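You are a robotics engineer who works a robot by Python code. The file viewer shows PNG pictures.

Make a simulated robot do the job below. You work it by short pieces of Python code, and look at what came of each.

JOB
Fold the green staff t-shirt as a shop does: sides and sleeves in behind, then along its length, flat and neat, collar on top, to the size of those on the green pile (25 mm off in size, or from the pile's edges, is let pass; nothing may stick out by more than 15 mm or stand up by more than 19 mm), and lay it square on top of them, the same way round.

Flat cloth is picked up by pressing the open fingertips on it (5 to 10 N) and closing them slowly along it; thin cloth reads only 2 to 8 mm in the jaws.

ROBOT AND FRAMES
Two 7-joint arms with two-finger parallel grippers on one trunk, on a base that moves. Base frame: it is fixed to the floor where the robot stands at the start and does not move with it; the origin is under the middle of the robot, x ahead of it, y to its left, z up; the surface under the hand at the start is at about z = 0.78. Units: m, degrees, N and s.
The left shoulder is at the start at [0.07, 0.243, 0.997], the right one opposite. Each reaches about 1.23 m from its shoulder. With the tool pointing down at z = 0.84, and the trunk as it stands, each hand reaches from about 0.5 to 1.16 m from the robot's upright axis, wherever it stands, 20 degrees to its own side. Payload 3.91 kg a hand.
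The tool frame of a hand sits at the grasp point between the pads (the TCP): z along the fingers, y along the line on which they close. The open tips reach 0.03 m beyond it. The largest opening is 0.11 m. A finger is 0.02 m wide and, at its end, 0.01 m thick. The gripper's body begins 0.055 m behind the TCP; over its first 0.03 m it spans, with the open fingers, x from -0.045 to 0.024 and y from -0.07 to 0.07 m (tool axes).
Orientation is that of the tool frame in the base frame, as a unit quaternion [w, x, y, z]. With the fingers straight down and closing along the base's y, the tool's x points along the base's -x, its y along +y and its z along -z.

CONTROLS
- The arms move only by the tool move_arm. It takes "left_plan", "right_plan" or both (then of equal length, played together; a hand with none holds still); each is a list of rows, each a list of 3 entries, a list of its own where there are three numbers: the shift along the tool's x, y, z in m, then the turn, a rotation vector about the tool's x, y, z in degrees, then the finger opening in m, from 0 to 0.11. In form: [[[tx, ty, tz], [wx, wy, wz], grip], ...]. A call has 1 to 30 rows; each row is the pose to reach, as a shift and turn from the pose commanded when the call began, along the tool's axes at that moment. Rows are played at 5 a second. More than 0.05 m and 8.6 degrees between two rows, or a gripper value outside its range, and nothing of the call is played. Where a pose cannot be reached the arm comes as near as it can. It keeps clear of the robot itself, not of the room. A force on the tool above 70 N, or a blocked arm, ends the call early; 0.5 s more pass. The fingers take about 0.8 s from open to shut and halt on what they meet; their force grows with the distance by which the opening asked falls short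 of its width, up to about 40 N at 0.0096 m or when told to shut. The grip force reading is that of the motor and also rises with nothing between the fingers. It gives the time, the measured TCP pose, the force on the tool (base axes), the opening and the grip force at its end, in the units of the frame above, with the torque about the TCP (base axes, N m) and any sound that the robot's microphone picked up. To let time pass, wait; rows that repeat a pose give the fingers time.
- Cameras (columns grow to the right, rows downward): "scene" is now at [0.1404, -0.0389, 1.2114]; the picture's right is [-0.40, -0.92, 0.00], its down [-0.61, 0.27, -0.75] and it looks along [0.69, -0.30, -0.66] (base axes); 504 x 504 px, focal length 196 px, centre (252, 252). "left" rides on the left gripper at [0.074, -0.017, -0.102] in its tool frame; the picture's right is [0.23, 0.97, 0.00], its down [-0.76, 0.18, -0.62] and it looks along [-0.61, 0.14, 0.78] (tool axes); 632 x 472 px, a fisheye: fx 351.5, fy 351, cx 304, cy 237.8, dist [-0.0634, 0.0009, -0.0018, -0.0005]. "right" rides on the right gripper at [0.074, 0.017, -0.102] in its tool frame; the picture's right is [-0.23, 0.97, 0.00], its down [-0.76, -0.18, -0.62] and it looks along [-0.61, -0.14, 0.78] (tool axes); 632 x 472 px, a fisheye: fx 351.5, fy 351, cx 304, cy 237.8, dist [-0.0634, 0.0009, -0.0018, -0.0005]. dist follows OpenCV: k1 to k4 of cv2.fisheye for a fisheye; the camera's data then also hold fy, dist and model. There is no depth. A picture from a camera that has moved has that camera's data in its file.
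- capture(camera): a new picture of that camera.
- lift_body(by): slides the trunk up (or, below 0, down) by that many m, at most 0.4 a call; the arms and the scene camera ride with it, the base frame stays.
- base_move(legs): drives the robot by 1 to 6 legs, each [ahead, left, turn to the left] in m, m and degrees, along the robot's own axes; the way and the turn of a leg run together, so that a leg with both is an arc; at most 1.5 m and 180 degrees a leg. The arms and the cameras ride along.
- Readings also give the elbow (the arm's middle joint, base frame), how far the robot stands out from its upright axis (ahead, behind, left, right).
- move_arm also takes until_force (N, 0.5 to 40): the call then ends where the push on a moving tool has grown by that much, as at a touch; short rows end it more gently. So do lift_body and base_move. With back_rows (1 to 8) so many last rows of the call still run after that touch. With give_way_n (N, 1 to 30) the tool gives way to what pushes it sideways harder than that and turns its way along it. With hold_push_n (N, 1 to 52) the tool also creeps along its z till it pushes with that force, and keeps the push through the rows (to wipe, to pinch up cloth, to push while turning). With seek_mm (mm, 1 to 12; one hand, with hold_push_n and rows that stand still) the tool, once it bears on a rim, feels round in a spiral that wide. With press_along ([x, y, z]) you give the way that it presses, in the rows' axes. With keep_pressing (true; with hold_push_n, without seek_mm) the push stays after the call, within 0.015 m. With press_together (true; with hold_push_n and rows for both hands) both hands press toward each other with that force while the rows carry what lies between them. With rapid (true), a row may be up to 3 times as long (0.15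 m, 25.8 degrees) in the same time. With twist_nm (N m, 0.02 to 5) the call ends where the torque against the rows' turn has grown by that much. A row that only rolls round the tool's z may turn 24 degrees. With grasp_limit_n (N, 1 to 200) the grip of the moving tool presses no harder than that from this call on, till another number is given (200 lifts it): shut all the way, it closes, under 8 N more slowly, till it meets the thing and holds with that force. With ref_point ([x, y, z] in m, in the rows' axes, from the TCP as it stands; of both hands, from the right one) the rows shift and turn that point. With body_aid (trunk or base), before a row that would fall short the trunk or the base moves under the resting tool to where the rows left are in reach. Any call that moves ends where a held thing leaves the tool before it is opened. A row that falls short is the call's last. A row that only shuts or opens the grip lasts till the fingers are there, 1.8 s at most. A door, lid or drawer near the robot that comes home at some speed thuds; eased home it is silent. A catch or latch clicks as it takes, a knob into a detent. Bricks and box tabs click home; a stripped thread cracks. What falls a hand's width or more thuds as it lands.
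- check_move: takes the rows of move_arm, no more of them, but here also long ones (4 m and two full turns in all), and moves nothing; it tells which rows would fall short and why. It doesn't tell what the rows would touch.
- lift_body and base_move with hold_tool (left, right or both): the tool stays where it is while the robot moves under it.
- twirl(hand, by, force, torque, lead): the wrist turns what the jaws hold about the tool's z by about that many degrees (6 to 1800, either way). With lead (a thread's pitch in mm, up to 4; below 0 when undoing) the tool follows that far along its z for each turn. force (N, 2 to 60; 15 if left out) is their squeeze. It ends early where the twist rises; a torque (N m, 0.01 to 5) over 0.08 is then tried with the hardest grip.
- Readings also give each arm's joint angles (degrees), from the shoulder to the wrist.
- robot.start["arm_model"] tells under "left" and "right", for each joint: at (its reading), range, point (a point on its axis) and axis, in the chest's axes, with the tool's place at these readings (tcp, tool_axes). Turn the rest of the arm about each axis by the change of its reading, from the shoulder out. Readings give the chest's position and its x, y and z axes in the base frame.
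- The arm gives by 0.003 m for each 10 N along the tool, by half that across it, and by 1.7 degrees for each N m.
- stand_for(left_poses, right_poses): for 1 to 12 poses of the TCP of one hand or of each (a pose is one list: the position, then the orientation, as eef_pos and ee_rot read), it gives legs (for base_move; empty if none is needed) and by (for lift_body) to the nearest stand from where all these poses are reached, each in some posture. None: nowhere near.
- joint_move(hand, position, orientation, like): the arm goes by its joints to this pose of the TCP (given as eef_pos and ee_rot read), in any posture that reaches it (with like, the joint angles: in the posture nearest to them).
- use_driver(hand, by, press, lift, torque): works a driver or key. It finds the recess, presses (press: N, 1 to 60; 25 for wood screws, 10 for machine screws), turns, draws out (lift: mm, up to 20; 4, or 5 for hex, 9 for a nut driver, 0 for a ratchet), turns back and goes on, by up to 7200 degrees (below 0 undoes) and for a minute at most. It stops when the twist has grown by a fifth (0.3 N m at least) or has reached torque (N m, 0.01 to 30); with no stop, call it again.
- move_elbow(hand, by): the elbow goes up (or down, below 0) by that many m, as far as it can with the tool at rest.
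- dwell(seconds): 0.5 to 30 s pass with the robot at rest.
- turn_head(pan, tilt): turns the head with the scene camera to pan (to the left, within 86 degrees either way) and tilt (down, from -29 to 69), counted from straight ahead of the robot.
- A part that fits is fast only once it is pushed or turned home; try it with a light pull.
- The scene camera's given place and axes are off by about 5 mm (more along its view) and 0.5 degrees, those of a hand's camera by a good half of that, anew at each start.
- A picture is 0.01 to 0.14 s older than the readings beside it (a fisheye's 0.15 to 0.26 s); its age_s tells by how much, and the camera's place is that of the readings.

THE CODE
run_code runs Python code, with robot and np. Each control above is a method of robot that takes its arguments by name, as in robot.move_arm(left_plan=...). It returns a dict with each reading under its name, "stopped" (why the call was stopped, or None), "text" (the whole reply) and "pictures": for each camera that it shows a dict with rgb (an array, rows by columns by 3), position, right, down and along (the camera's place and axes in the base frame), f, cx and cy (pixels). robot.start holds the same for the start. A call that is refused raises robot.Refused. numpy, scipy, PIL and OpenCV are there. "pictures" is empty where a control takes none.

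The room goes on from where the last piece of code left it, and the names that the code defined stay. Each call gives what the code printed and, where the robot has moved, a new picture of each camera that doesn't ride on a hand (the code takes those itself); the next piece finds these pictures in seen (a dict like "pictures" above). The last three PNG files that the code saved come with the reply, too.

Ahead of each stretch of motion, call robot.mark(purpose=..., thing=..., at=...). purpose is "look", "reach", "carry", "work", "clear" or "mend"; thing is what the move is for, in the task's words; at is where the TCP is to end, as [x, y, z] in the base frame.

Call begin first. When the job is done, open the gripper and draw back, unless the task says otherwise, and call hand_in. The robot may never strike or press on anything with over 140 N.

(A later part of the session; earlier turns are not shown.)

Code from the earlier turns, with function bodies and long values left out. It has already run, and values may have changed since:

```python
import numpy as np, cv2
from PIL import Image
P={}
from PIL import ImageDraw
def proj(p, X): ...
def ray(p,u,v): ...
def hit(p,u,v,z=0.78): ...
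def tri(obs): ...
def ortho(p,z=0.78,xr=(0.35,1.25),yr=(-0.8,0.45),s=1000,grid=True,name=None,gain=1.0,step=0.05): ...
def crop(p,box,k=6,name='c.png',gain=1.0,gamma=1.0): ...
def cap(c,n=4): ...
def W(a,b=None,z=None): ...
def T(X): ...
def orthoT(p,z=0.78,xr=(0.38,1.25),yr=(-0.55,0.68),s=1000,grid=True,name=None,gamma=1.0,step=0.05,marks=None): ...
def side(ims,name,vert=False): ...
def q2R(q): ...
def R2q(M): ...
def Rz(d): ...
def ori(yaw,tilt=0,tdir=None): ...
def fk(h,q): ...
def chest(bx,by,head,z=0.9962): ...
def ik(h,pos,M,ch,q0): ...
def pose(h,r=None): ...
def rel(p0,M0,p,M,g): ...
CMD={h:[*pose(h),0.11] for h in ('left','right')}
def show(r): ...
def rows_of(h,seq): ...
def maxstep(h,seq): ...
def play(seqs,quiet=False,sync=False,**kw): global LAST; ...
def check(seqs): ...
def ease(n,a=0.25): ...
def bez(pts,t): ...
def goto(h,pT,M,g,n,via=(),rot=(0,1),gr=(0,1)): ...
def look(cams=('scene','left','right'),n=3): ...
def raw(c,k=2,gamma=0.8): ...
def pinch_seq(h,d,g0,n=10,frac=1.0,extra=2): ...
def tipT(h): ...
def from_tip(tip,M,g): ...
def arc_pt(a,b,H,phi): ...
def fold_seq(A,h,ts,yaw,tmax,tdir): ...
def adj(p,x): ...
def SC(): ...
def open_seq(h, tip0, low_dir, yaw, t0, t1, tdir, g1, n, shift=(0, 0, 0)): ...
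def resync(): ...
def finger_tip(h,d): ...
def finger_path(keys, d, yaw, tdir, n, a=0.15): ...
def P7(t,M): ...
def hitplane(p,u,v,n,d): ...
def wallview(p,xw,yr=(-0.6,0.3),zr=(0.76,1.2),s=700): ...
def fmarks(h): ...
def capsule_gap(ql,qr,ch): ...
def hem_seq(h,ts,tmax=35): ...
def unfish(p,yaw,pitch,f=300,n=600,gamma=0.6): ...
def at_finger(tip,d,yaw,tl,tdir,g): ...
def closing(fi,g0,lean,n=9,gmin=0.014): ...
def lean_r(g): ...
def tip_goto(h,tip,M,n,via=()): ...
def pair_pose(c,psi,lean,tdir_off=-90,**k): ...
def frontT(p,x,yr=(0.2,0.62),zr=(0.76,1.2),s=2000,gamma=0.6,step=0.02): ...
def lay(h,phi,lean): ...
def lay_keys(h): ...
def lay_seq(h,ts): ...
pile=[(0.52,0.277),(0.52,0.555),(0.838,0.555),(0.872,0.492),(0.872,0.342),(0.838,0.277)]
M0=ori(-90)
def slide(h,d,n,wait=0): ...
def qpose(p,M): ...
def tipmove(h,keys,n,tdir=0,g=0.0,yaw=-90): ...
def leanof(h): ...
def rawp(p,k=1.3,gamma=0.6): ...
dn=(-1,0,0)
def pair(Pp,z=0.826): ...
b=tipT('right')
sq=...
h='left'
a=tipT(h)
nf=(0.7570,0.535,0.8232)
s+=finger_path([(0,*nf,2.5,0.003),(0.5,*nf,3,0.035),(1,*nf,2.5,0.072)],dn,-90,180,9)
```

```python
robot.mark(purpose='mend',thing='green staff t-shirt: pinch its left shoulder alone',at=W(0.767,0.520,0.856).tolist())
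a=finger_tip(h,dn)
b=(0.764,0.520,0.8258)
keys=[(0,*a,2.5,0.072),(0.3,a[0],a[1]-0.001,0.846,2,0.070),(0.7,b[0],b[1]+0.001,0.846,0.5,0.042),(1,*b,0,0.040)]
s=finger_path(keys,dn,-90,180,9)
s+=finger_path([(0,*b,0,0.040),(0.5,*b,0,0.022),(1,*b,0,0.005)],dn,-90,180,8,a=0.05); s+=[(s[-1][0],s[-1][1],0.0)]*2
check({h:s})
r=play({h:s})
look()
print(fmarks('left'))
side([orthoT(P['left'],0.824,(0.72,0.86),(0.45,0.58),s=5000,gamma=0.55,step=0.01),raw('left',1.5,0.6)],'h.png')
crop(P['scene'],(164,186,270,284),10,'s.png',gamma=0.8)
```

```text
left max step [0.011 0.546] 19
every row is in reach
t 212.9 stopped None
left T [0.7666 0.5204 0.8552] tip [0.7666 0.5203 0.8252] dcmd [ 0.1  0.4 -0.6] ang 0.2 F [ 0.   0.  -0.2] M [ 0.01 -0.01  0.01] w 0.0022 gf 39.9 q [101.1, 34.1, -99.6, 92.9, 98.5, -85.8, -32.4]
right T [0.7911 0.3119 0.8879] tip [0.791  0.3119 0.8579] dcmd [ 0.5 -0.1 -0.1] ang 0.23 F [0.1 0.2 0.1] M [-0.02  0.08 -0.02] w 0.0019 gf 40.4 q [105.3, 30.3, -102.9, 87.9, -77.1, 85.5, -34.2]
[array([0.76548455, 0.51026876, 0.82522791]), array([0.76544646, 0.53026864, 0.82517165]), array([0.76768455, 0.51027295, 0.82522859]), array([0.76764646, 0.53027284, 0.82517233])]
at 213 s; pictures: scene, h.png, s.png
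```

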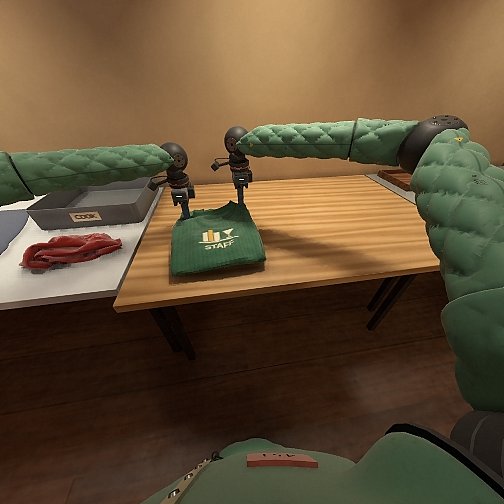

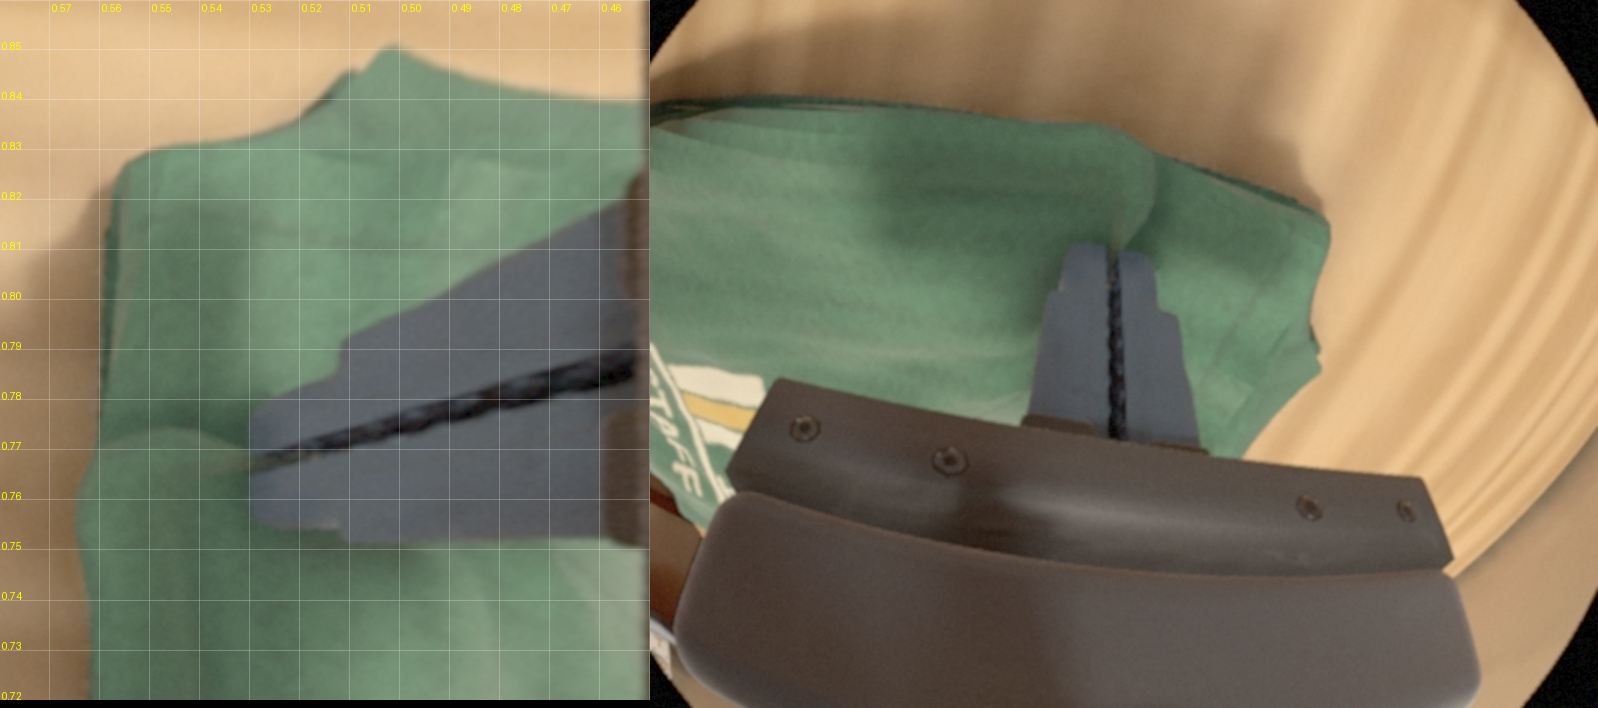

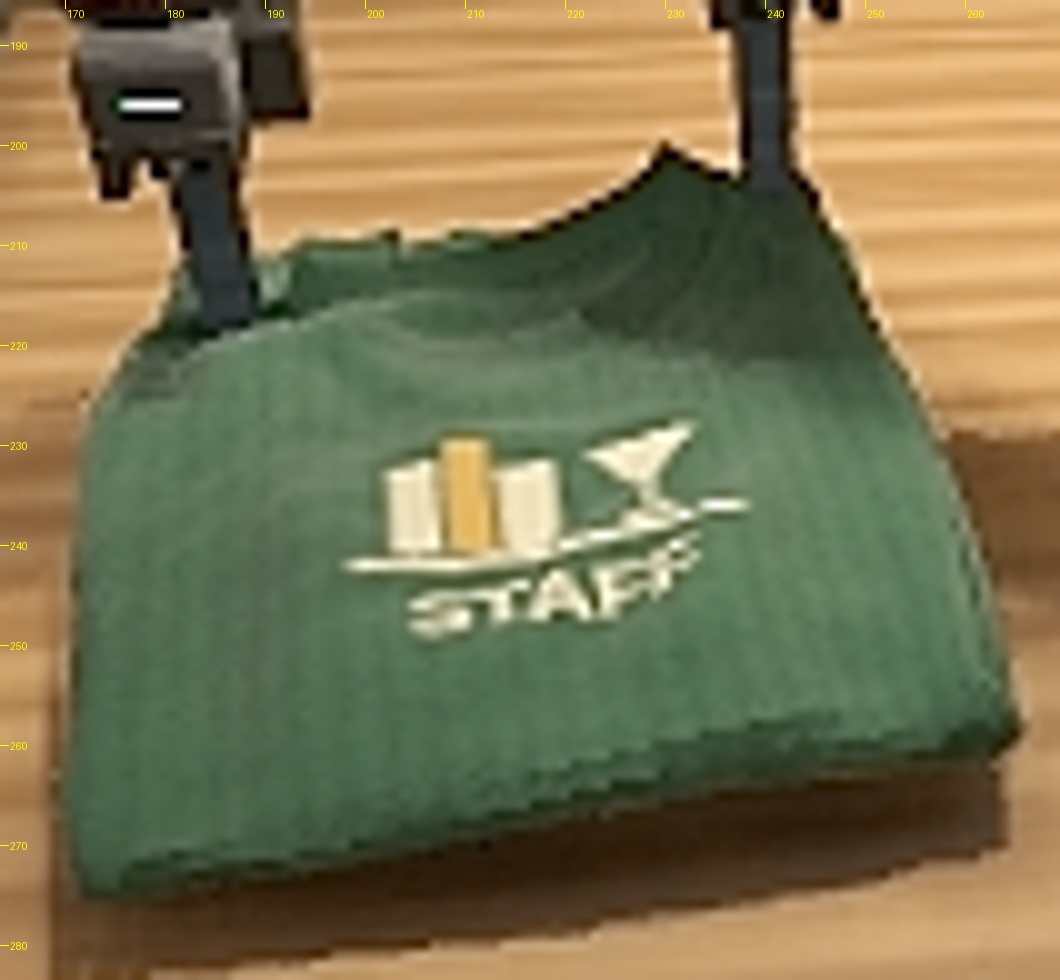

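```python
robot.mark(purpose='mend',thing='green staff t-shirt: draw the collar half forward over the hem',at=W(0.838,0.513,0.875).tolist())
P0=dict(P); S0=SC()
a=tipT('left'); b=tipT('right')
sq={'left':tipmove('left',[(0,*a,0),(0.25,a[0]+0.008,a[1],0.855,3),(0.7,0.808,0.516,0.858,15),(1,0.826,0.513,0.848,22)],12,tdir=180),
    'right':tipmove('right',[(0,*b,0),(0.25,b[0]+0.001,b[1],0.858,3),(0.7,0.819,0.306,0.858,15),(1,0.833,0.303,0.848,22)],12,tdir=180)}
check(sq)
r=play(sq)
look()
side([raw('left',1.3,0.6),raw('right',1.3,0.55)],'h.png')
side([orthoT(P['left'],0.82,(0.48,0.90),(0.40,0.60),s=2200,gamma=0.6,step=0.02,marks=pile),orthoT(P['right'],0.82,(0.48,0.90),(0.24,0.44),s=2200,gamma=0.55,step=0.02,marks=pile)],'o.png')
side([orthoT(S0,0.825,(0.45,0.92),(0.22,0.62),s=1800,gamma=0.7,marks=pile),orthoT(SC(),0.825,(0.45,0.92),(0.22,0.62),s=1800,gamma=0.7,marks=pile)],'s.png')
```

```text
left max step [0.012 3.048] 12
right max step [0.01  3.048] 12
every row is in reach
t 215.8 stopped None
left T [0.8375 0.5125 0.8748] tip [0.8262 0.5126 0.847 ] dcmd [ 0.3 -0.5 -1. ] ang 0.29 F [-0.1 -0.  -0.5] M [-0.02  0.03  0.03] w 0.0022 gf 40.2 q [99.0, 22.6, -99.0, 66.1, 114.3, -104.2, -45.7]
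right T [0.8443 0.3019 0.8755] tip [0.8331 0.3019 0.8477] dcmd [ 0.  -1.1 -0.3] ang 0.17 F [-0.  -0.3  0.3] M [ 0.04 -0.01 -0.02] w 0.0019 gf 39.8 q [100.4, 21.9, -101.7, 65.0, -63.7, 102.8, -46.6]
at 216 s; pictures: scene, h.png, o.png, s.png
```

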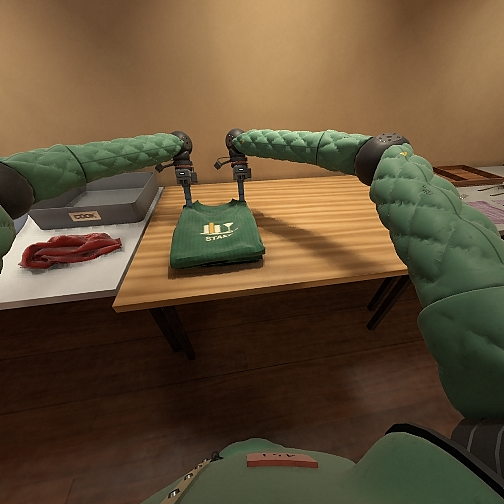

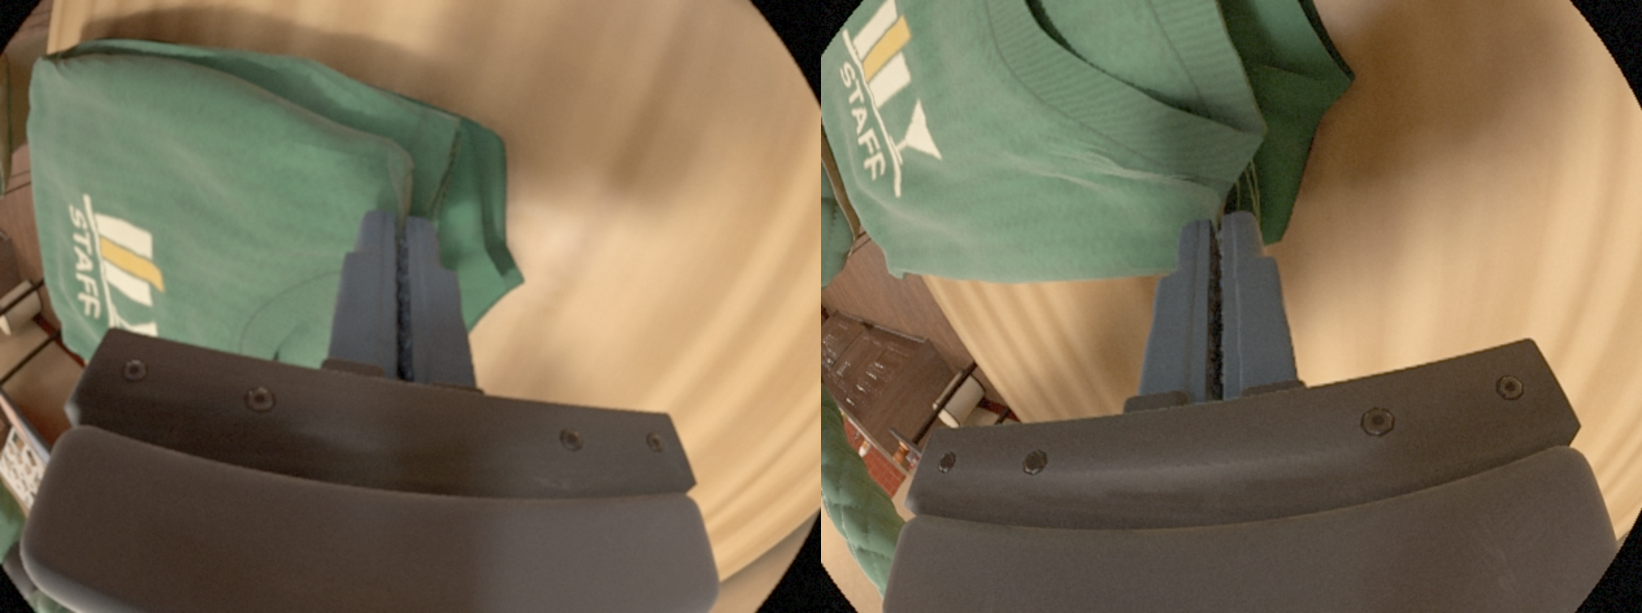

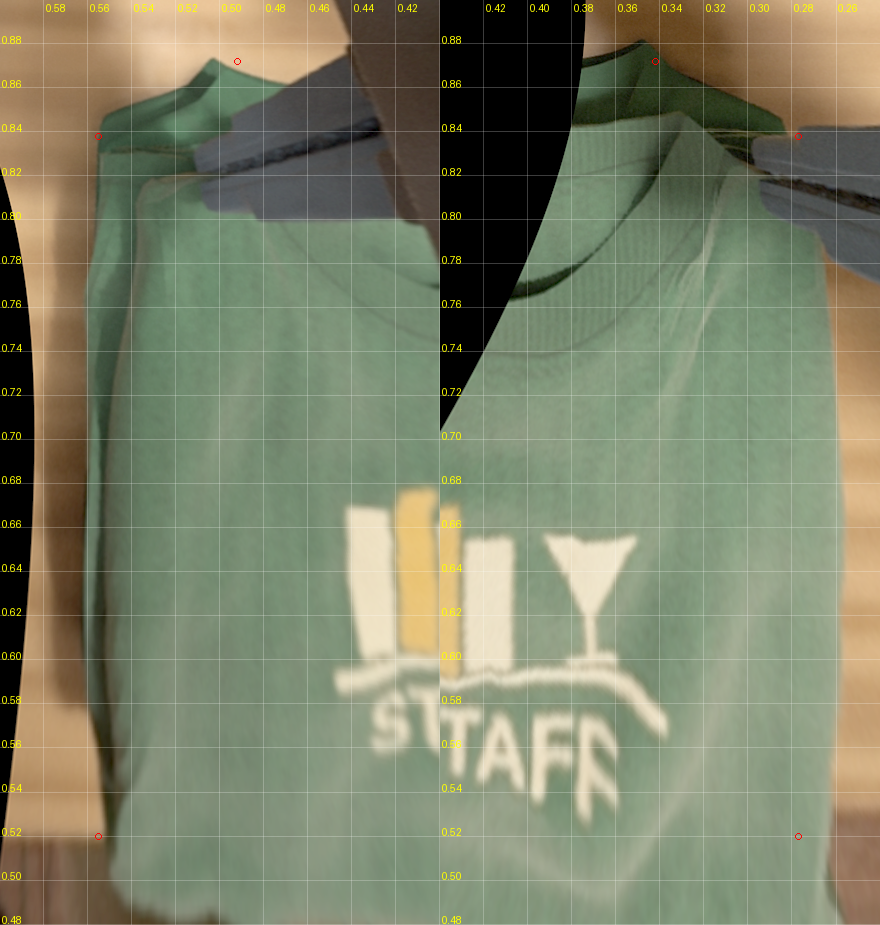

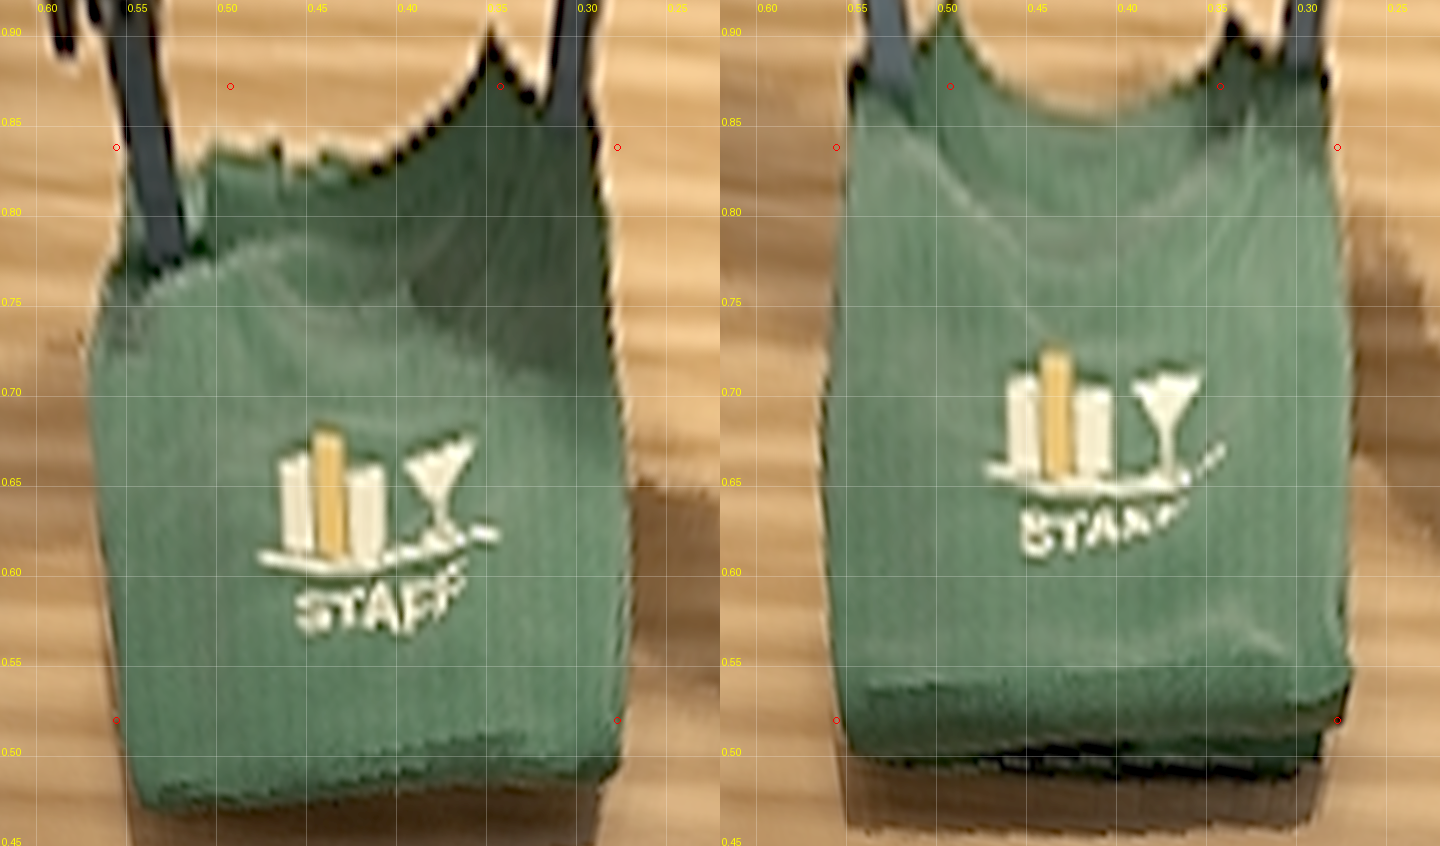

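```python
a=tipT('left'); b=tipT('right')
sq={'left':tipmove('left',[(0,*a,22),(0.5,0.833,0.516,0.839,22),(1,0.835,0.517,0.826,20)],5,tdir=180),
    'right':tipmove('right',[(0,*b,22),(0.5,0.837,0.303,0.838,22),(1,0.839,0.303,0.825,20)],5,tdir=180)}
for h,nf in (('left',(0.834,0.517,0.8264)),('right',(0.838,0.303,0.8254))):
    sq[h]+=finger_path([(0,*nf,20,0.002),(0.5,*nf,12,0.02),(1,*nf,5,0.045)],dn,-90,180,7)
check(sq)
r=play(sq)
look()
side([raw('left',1.3,0.6),raw('right',1.3,0.55)],'h.png')
side([orthoT(P['left'],0.82,(0.70,0.90),(0.42,0.60),s=3500,gamma=0.6,step=0.02,marks=pile),orthoT(P['right'],0.82,(0.70,0.90),(0.24,0.42),s=3500,gamma=0.55,step=0.02,marks=pile)],'o.png')
crop(P['scene'],(164,186,270,284),10,'s.png',gamma=0.8)
```

```text
left max step [0.006 2.559] 12
right max step [0.006 2.559] 12
every row is in reach
t 222.8 stopped None
left T [0.8595 0.5171 0.8533] tip [0.8569 0.5172 0.8234] dcmd [ 0.5  0.1 -1. ] ang 0.32 F [-0.2  0.1 -0.1] M [-0.01 -0.    0.02] w 0.0451 gf 0.6 q [99.6, 25.9, -100.1, 73.3, 103.0, -90.1, -43.7]
right T [0.8636 0.3025 0.8534] tip [0.8611 0.3026 0.8235] dcmd [ 0.6 -0.5  0.1] ang 0.26 F [ 0.1 -0.1  0.4] M [-0.01  0.04 -0.01] w 0.0451 gf 0.0 q [101.4, 24.9, -103.3, 72.6, -74.4, 87.9, -44.0]
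at 223 s; pictures: scene, h.png, o.png, s.png
```

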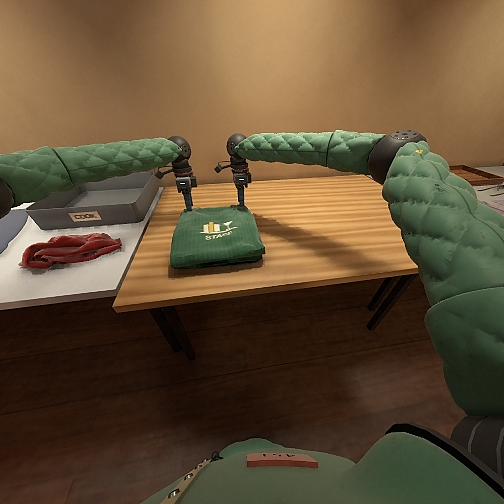

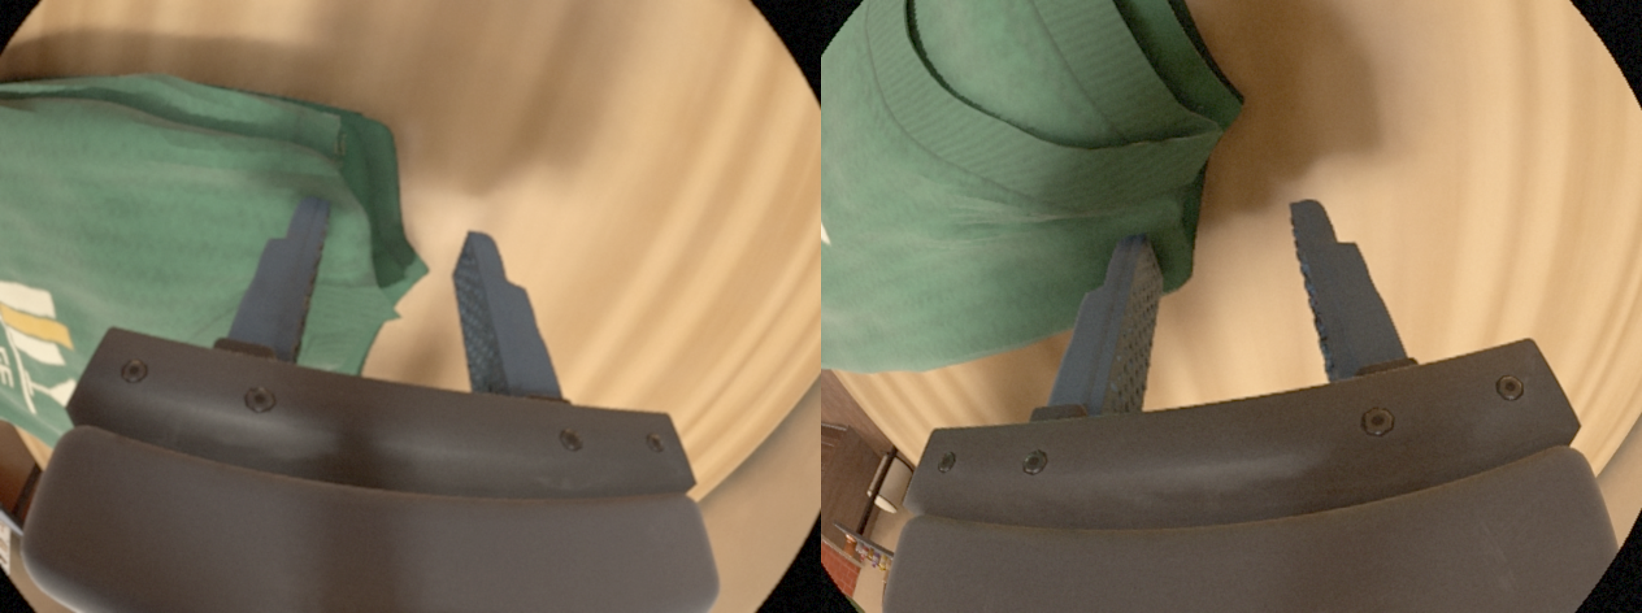

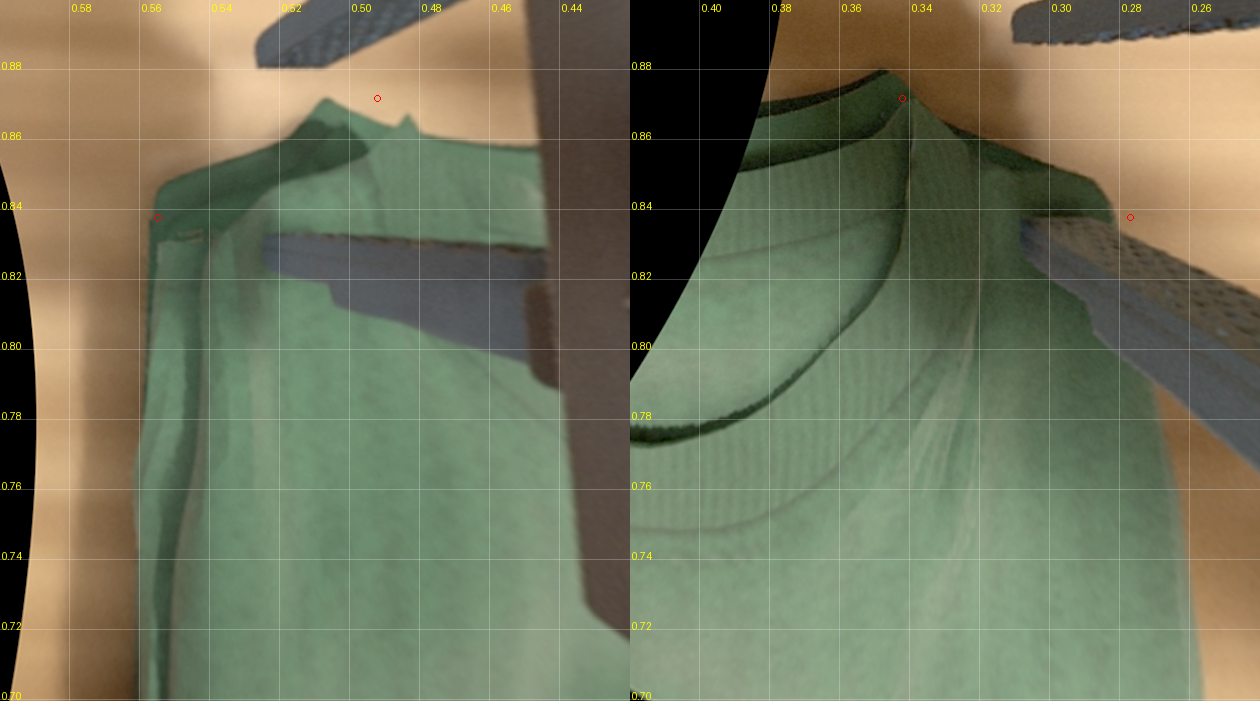

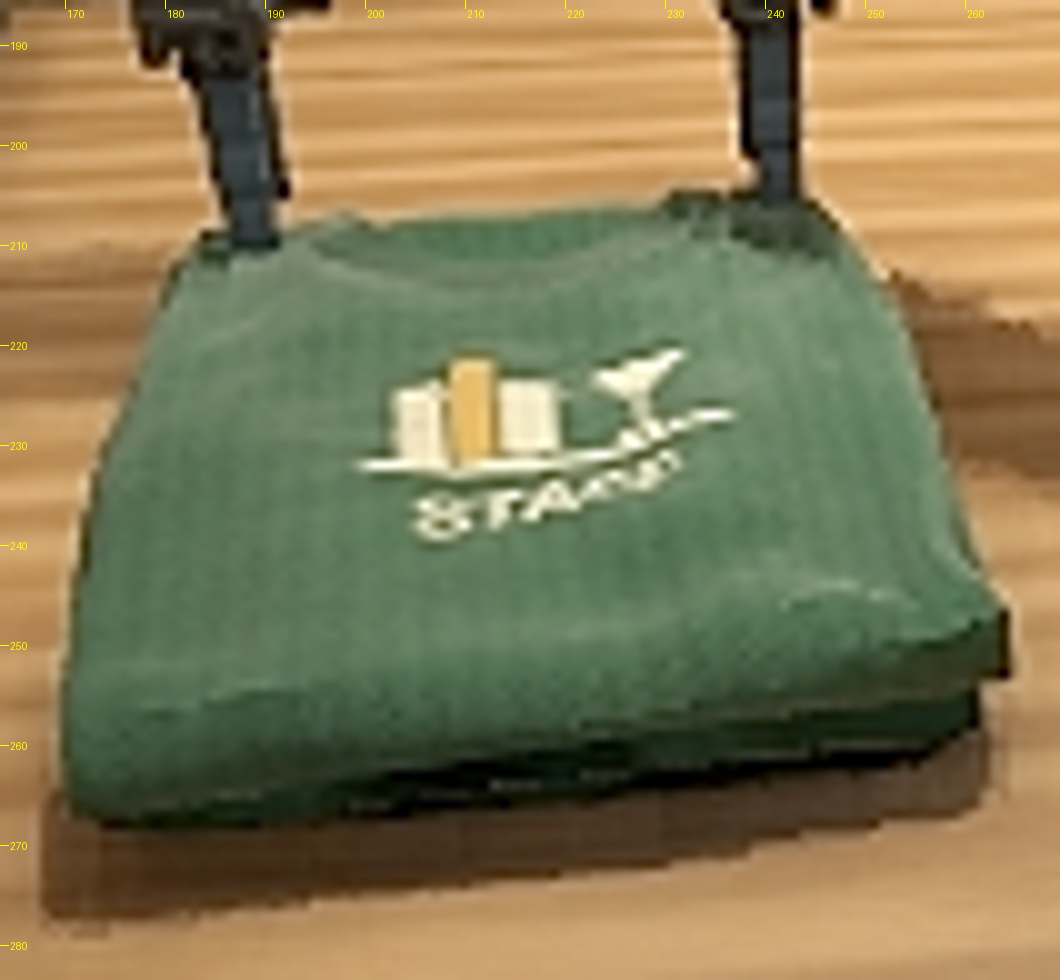

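```python
robot.mark(purpose='mend',thing='green staff t-shirt: pat its fold flat',at=W(0.56,0.517,0.925).tolist())
V=[]
sq={'left':goto('left',(0.76,0.517,0.935),M0,0.06,8,via=[(0.862,0.517,0.93)]),'right':goto('right',(0.76,0.31,0.935),M0,0.06,8,via=[(0.866,0.303,0.93)])}
check(sq)
r=play(sq,quiet=True); look(); V.append(dict(P))
sq={'left':goto('left',(0.66,0.517,0.935),M0,0.075,4),'right':goto('right',(0.66,0.315,0.935),M0,0.075,4)}
r=play(sq,quiet=True); look(); V.append(dict(P))
sq={'left':goto('left',(0.575,0.517,0.935),M0,0.075,4),'right':goto('right',(0.58,0.315,0.935),M0,0.075,4)}
r=play(sq); look(); V.append(dict(P))
side([rawp(v['left'],1.0,0.6) for v in V],'h.png')
side([rawp(v['right'],1.0,0.6) for v in V],'h2.png')
crop(V[0]['scene'],(164,186,270,284),10,'s.png',gamma=0.8)
```

```text
left max step [0.025 0.756] 8
right max step [0.026 0.756] 8
every row is in reach
t 228.3 stopped None
left T [0.5754 0.5166 0.9344] tip [0.5754 0.5169 0.9044] dcmd [ 0.4 -0.4 -0.6] ang 0.43 F [-0.1  0.3 -0.1] M [-0.04  0.01  0.02] w 0.0755 gf 0.0 q [109.3, 42.6, -97.2, 118.3, 104.6, -88.8, -15.8]
right T [0.5805 0.3148 0.935 ] tip [0.5805 0.3148 0.905 ] dcmd [ 0.5 -0.2  0. ] ang 0.04 F [0.1 0.  0.4] M [-0.02  0.03 -0.02] w 0.0747 gf 0.1 q [112.9, 40.0, -101.5, 117.1, -73.4, 85.1, -15.1]
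at 228 s; pictures: scene, h.png, h2.png, s.png
```

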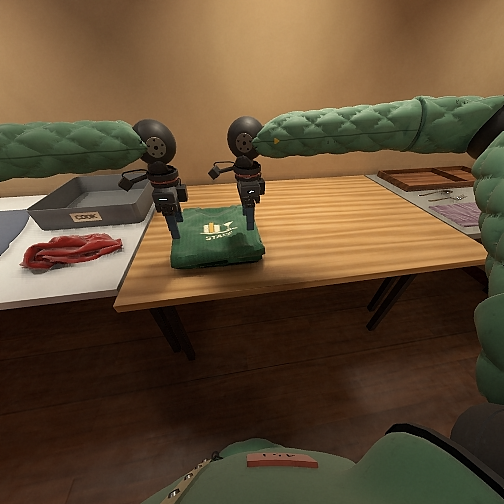

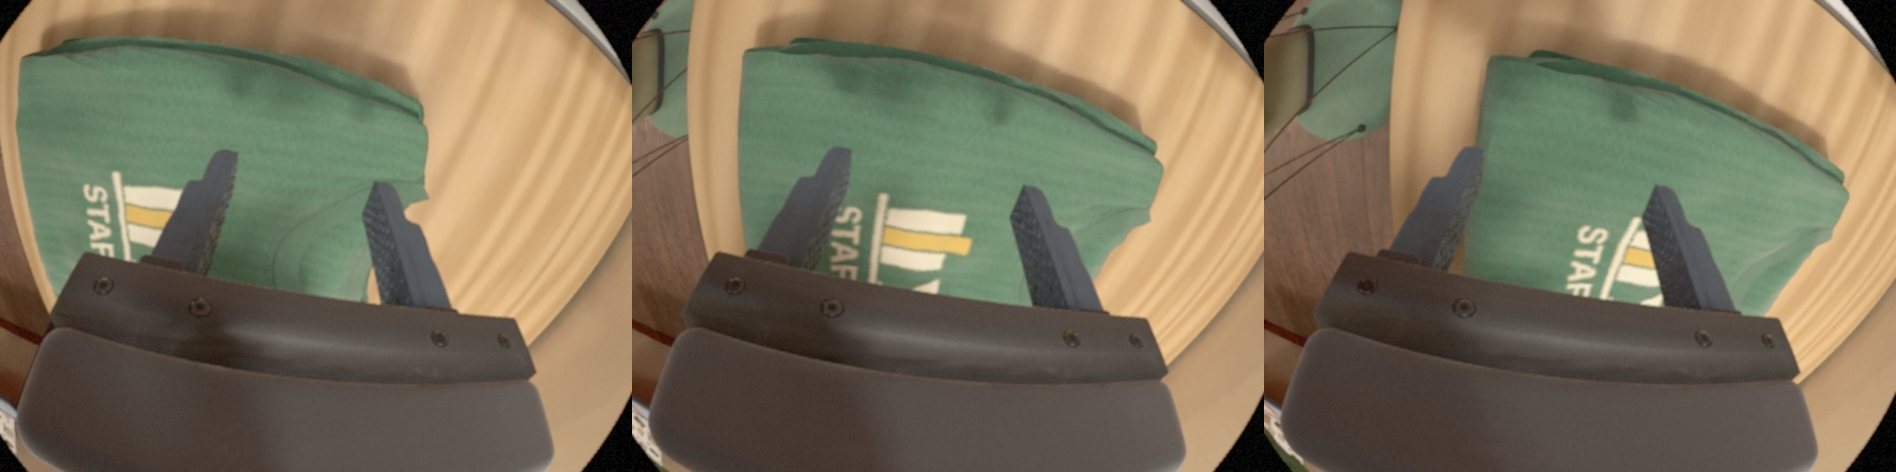

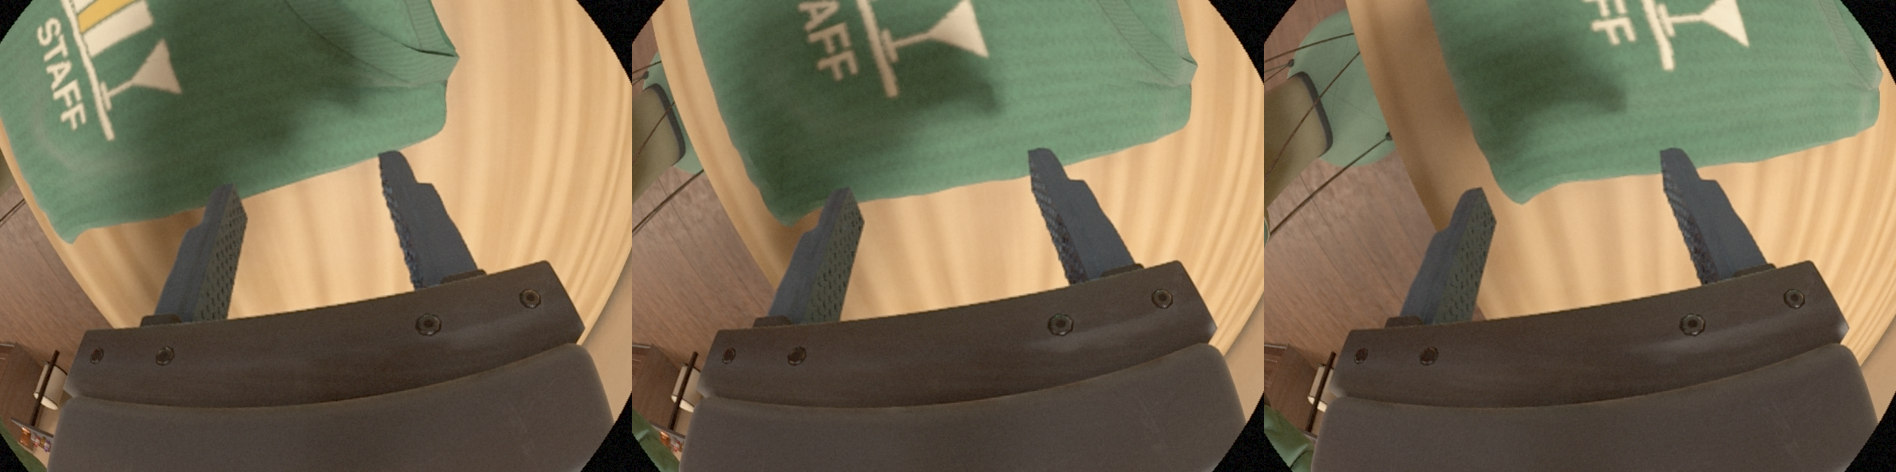

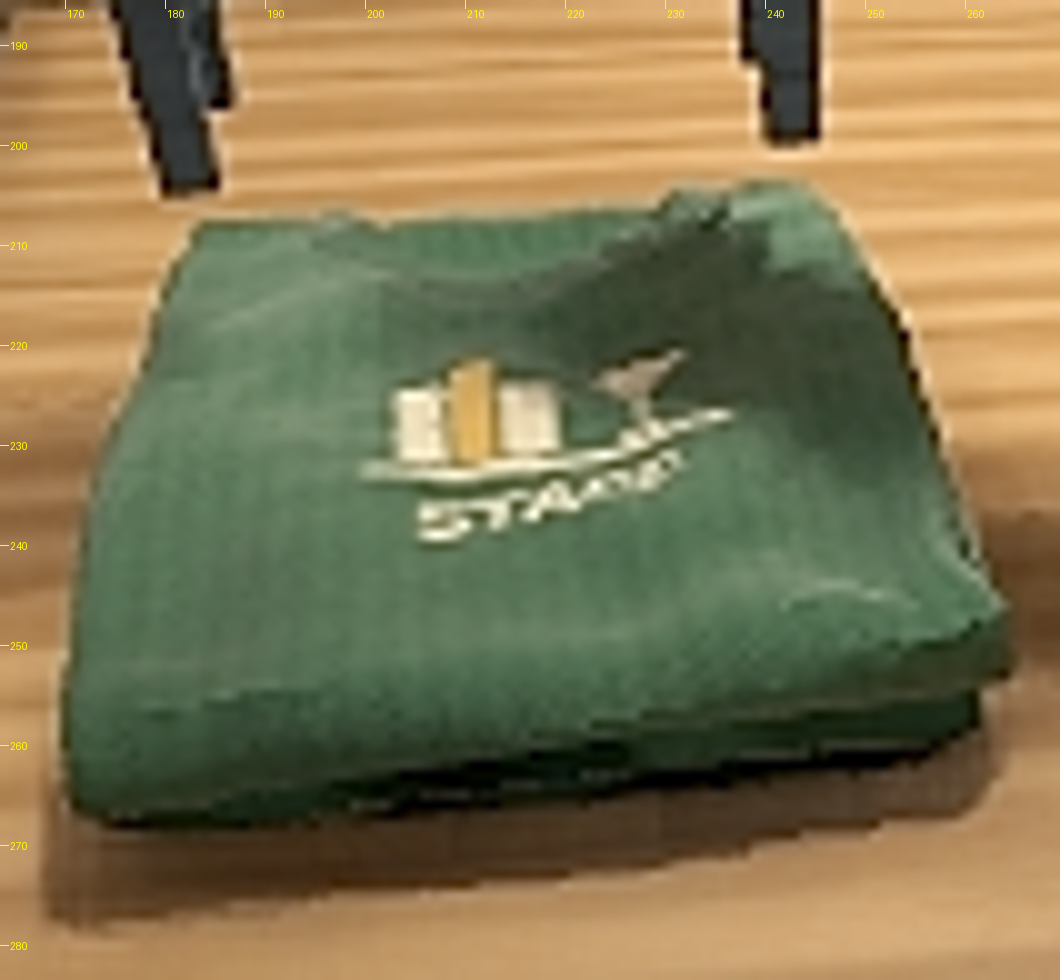

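```python
from scipy import ndimage as ndi
def prep(p):
    a=p['rgb'].astype(np.float32); g=np.log(a.mean(2)+5)
    hp=ndi.gaussian_filter(g,0.8)-ndi.gaussian_filter(g,3.5)
    r,gg,b=[ndi.gaussian_filter(a[...,i],1) for i in range(3)]
    green=(gg>1.12*r)&(gg>1.05*b)
    m=ndi.binary_fill_holes(ndi.binary_closing(green,iterations=2))
    lab,n=ndi.label(m); 
    if n: m=lab==(1+np.argmax(ndi.sum(m,lab,range(1,n+1))))
    m=ndi.binary_erosion(m,iterations=4)
    hp=np.clip(hp,-0.03,0.03)
    return hp.astype(np.float32),m.astype(np.float32)
def sweep(ps,xr=(0.48,0.90),yr=(0.24,0.59),zs=np.arange(0.805,0.875,0.001),s=1000,win=7):
    xs=np.arange(xr[1],xr[0],-1/s); ys=np.arange(yr[1],yr[0],-1/s); Y,X=np.meshgrid(ys,xs)
    pp=[prep(p) for p in ps]; sc=[]; wt=[]
    for z in zs:
        ims=[]
        for p,(hp,m) in zip(ps,pp):
            u,v=proj(p,W(np.stack([X,Y,np.full_like(X,z)],-1))); u=u.astype(np.float32); v=v.astype(np.float32)
            mm=cv2.remap(m,u,v,cv2.INTER_NEAREST); ims.append((cv2.remap(hp,u,v,cv2.INTER_LINEAR)*mm,mm))
        num=0; den=0
        G=lambda a: cv2.GaussianBlur(a,(0,0),win)
        for i in range(len(ps)):
            for j in range(i+1,len(ps)):
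                (a,ma),(b,mb)=ims[i],ims[j]; w=G(ma*mb)
                c=G(a*b)/np.sqrt(G(a*a*mb)*G(b*b*ma)+1e-14)
                num=num+c*w; den=den+w
        sc.append(num/(den+0.3)); wt.append(den)
    sc=np.array(sc); k=sc.argmax(0)
    return xs,ys,zs[k],sc.max(0)
def hshow(res,thr=0.3,lo=0.815,hi=0.865):
    xs,ys,Z,C=res
    im=cv2.applyColorMap((np.clip((Z-lo)/(hi-lo),0,1)*255).astype(np.uint8),cv2.COLORMAP_JET)[...,::-1].copy(); im[C<thr]=0
    I=Image.fromarray(im).resize((im.shape[1]*2,im.shape[0]*2),Image.NEAREST); dd=ImageDraw.Draw(I,'RGBA')
    for x in np.arange(0.5,0.9,0.03):
        r=(xs[0]-x)*2000; dd.text((2,r-5),f'{x:.2f}',fill=(255,255,255,255))
        for y in np.arange(0.27,0.58,0.03):
            c=(ys[0]-y)*2000; i,j=int(r/2),int(c/2)
            if C[i,j]>=thr: dd.text((c-8,r-5),f'{(Z[i,j]-0.8)*1000:.0f}',fill=(0,0,0,255))
    for y in np.arange(0.27,0.58,0.03): dd.text(((ys[0]-y)*2000-10,2),f'{y:.2f}',fill=(255,255,255,255))
    return I
RL=sweep([v['left'] for v in V]); RR=sweep([v['right'] for v in V])
side([hshow(RL),hshow(RR)],'hm.png')
side([orthoT(V[2]['left'],0.83,(0.48,0.90),(0.38,0.60),s=2200,gamma=0.6,step=0.02,marks=pile),orthoT(V[2]['right'],0.83,(0.48,0.90),(0.23,0.45),s=2200,gamma=0.55,step=0.02,marks=pile),orthoT(V[0]['left'],0.83,(0.48,0.90),(0.38,0.60),s=2200,gamma=0.6,step=0.02,marks=pile),orthoT(V[0]['right'],0.83,(0.48,0.90),(0.23,0.45),s=2200,gamma=0.55,step=0.02,marks=pile)],'o.png')
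```

```text
at 228 s; pictures: hm.png, o.png
```

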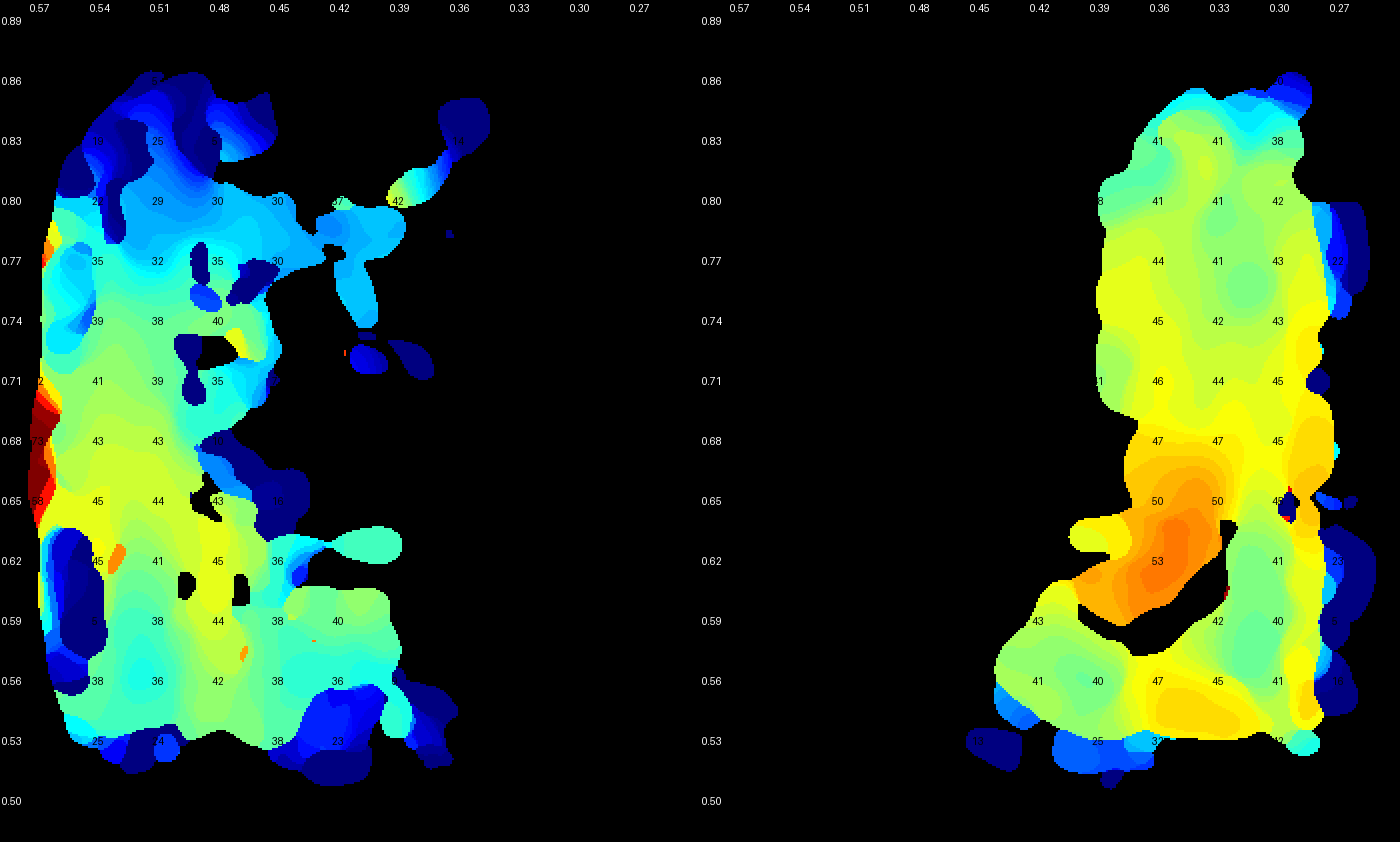

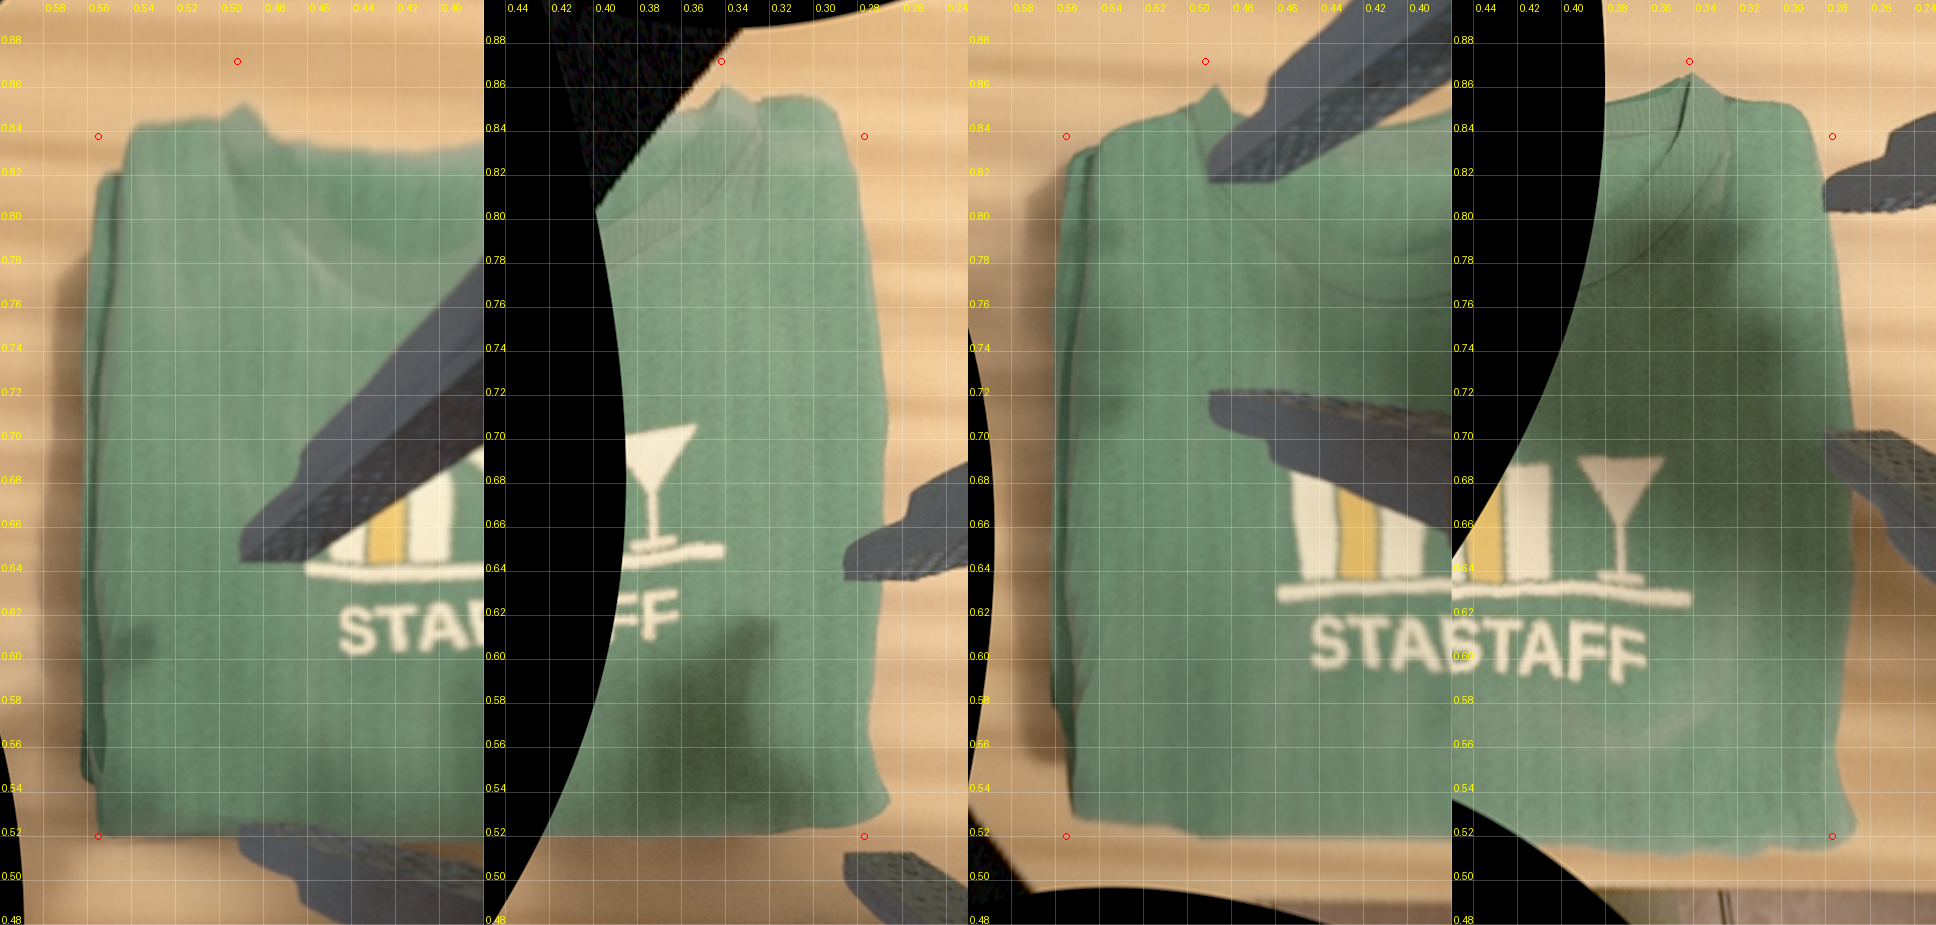

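```python
robot.mark(purpose='work',thing='green staff t-shirt: pat it flat',at=W(0.625,0.355,0.855).tolist())
S0=V[0]['scene']
sq={'left':goto('left',(0.645,0.535,0.863),M0,0.04,7,via=[(0.645,0.535,0.93)]),'right':goto('right',(0.622,0.356,0.863),M0,0.028,7,via=[(0.622,0.356,0.93)])}
check(sq)
txt=robot.check_move(**{h+'_plan':rows_of(h,s) for h,s in sq.items()})['text']
if 'short' not in txt:
    r=play(sq)
    r=play({h:[tuple(CMD[h])]*6 for h in CMD},hold_push_n=8,sync=True)
    look()
    side([raw('left',1.3,0.6),raw('right',1.3,0.55)],'h.png')
    crop(P['scene'],(164,186,270,284),10,'s.png',gamma=0.8)
```

```text
left max step [0.021 0.   ] 7
right max step [0.019 0.   ] 7
every row is in reach
t 230.7 stopped None
left T [0.6456 0.5344 0.8627] tip [0.6456 0.5345 0.8327] dcmd [ 0.6 -0.6 -0.3] ang 0.23 F [-0.   0.1  0.4] M [0.02 0.02 0.01] w 0.0392 gf 0.0 q [103.8, 41.7, -100.3, 110.9, 98.6, -85.3, -22.1]
right T [0.6229 0.3558 0.863 ] tip [0.623  0.3559 0.833 ] dcmd [ 0.9 -0.2  0. ] ang 0.17 F [-0.3 -0.1  0.7] M [0. 0. 0.] w 0.0278 gf 0.0 q [107.6, 34.3, -104.2, 111.6, -78.6, 80.9, -15.1]
t 232.3 stopped None
left T [0.6458 0.5346 0.8515] tip [0.6458 0.5346 0.8215] dcmd [0. 0. 0.] ang 0.0 F [-0.3  0.2  2.6] M [-0.04 -0.02  0.02] w 0.0392 gf 0.1 q [103.0, 41.8, -100.5, 111.0, 97.8, -84.8, -22.0]
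right T [0.6222 0.3561 0.8529] tip [0.6223 0.3561 0.8229] dcmd [0. 0. 0.] ang 0.0 F [ 0.  -0.1  2.3] M [ 0.02  0.   -0.01] w 0.0278 gf 0.1 q [106.9, 34.2, -104.5, 111.7, -79.4, 80.4, -14.9]
at 232 s; pictures: scene, h.png, s.png
```

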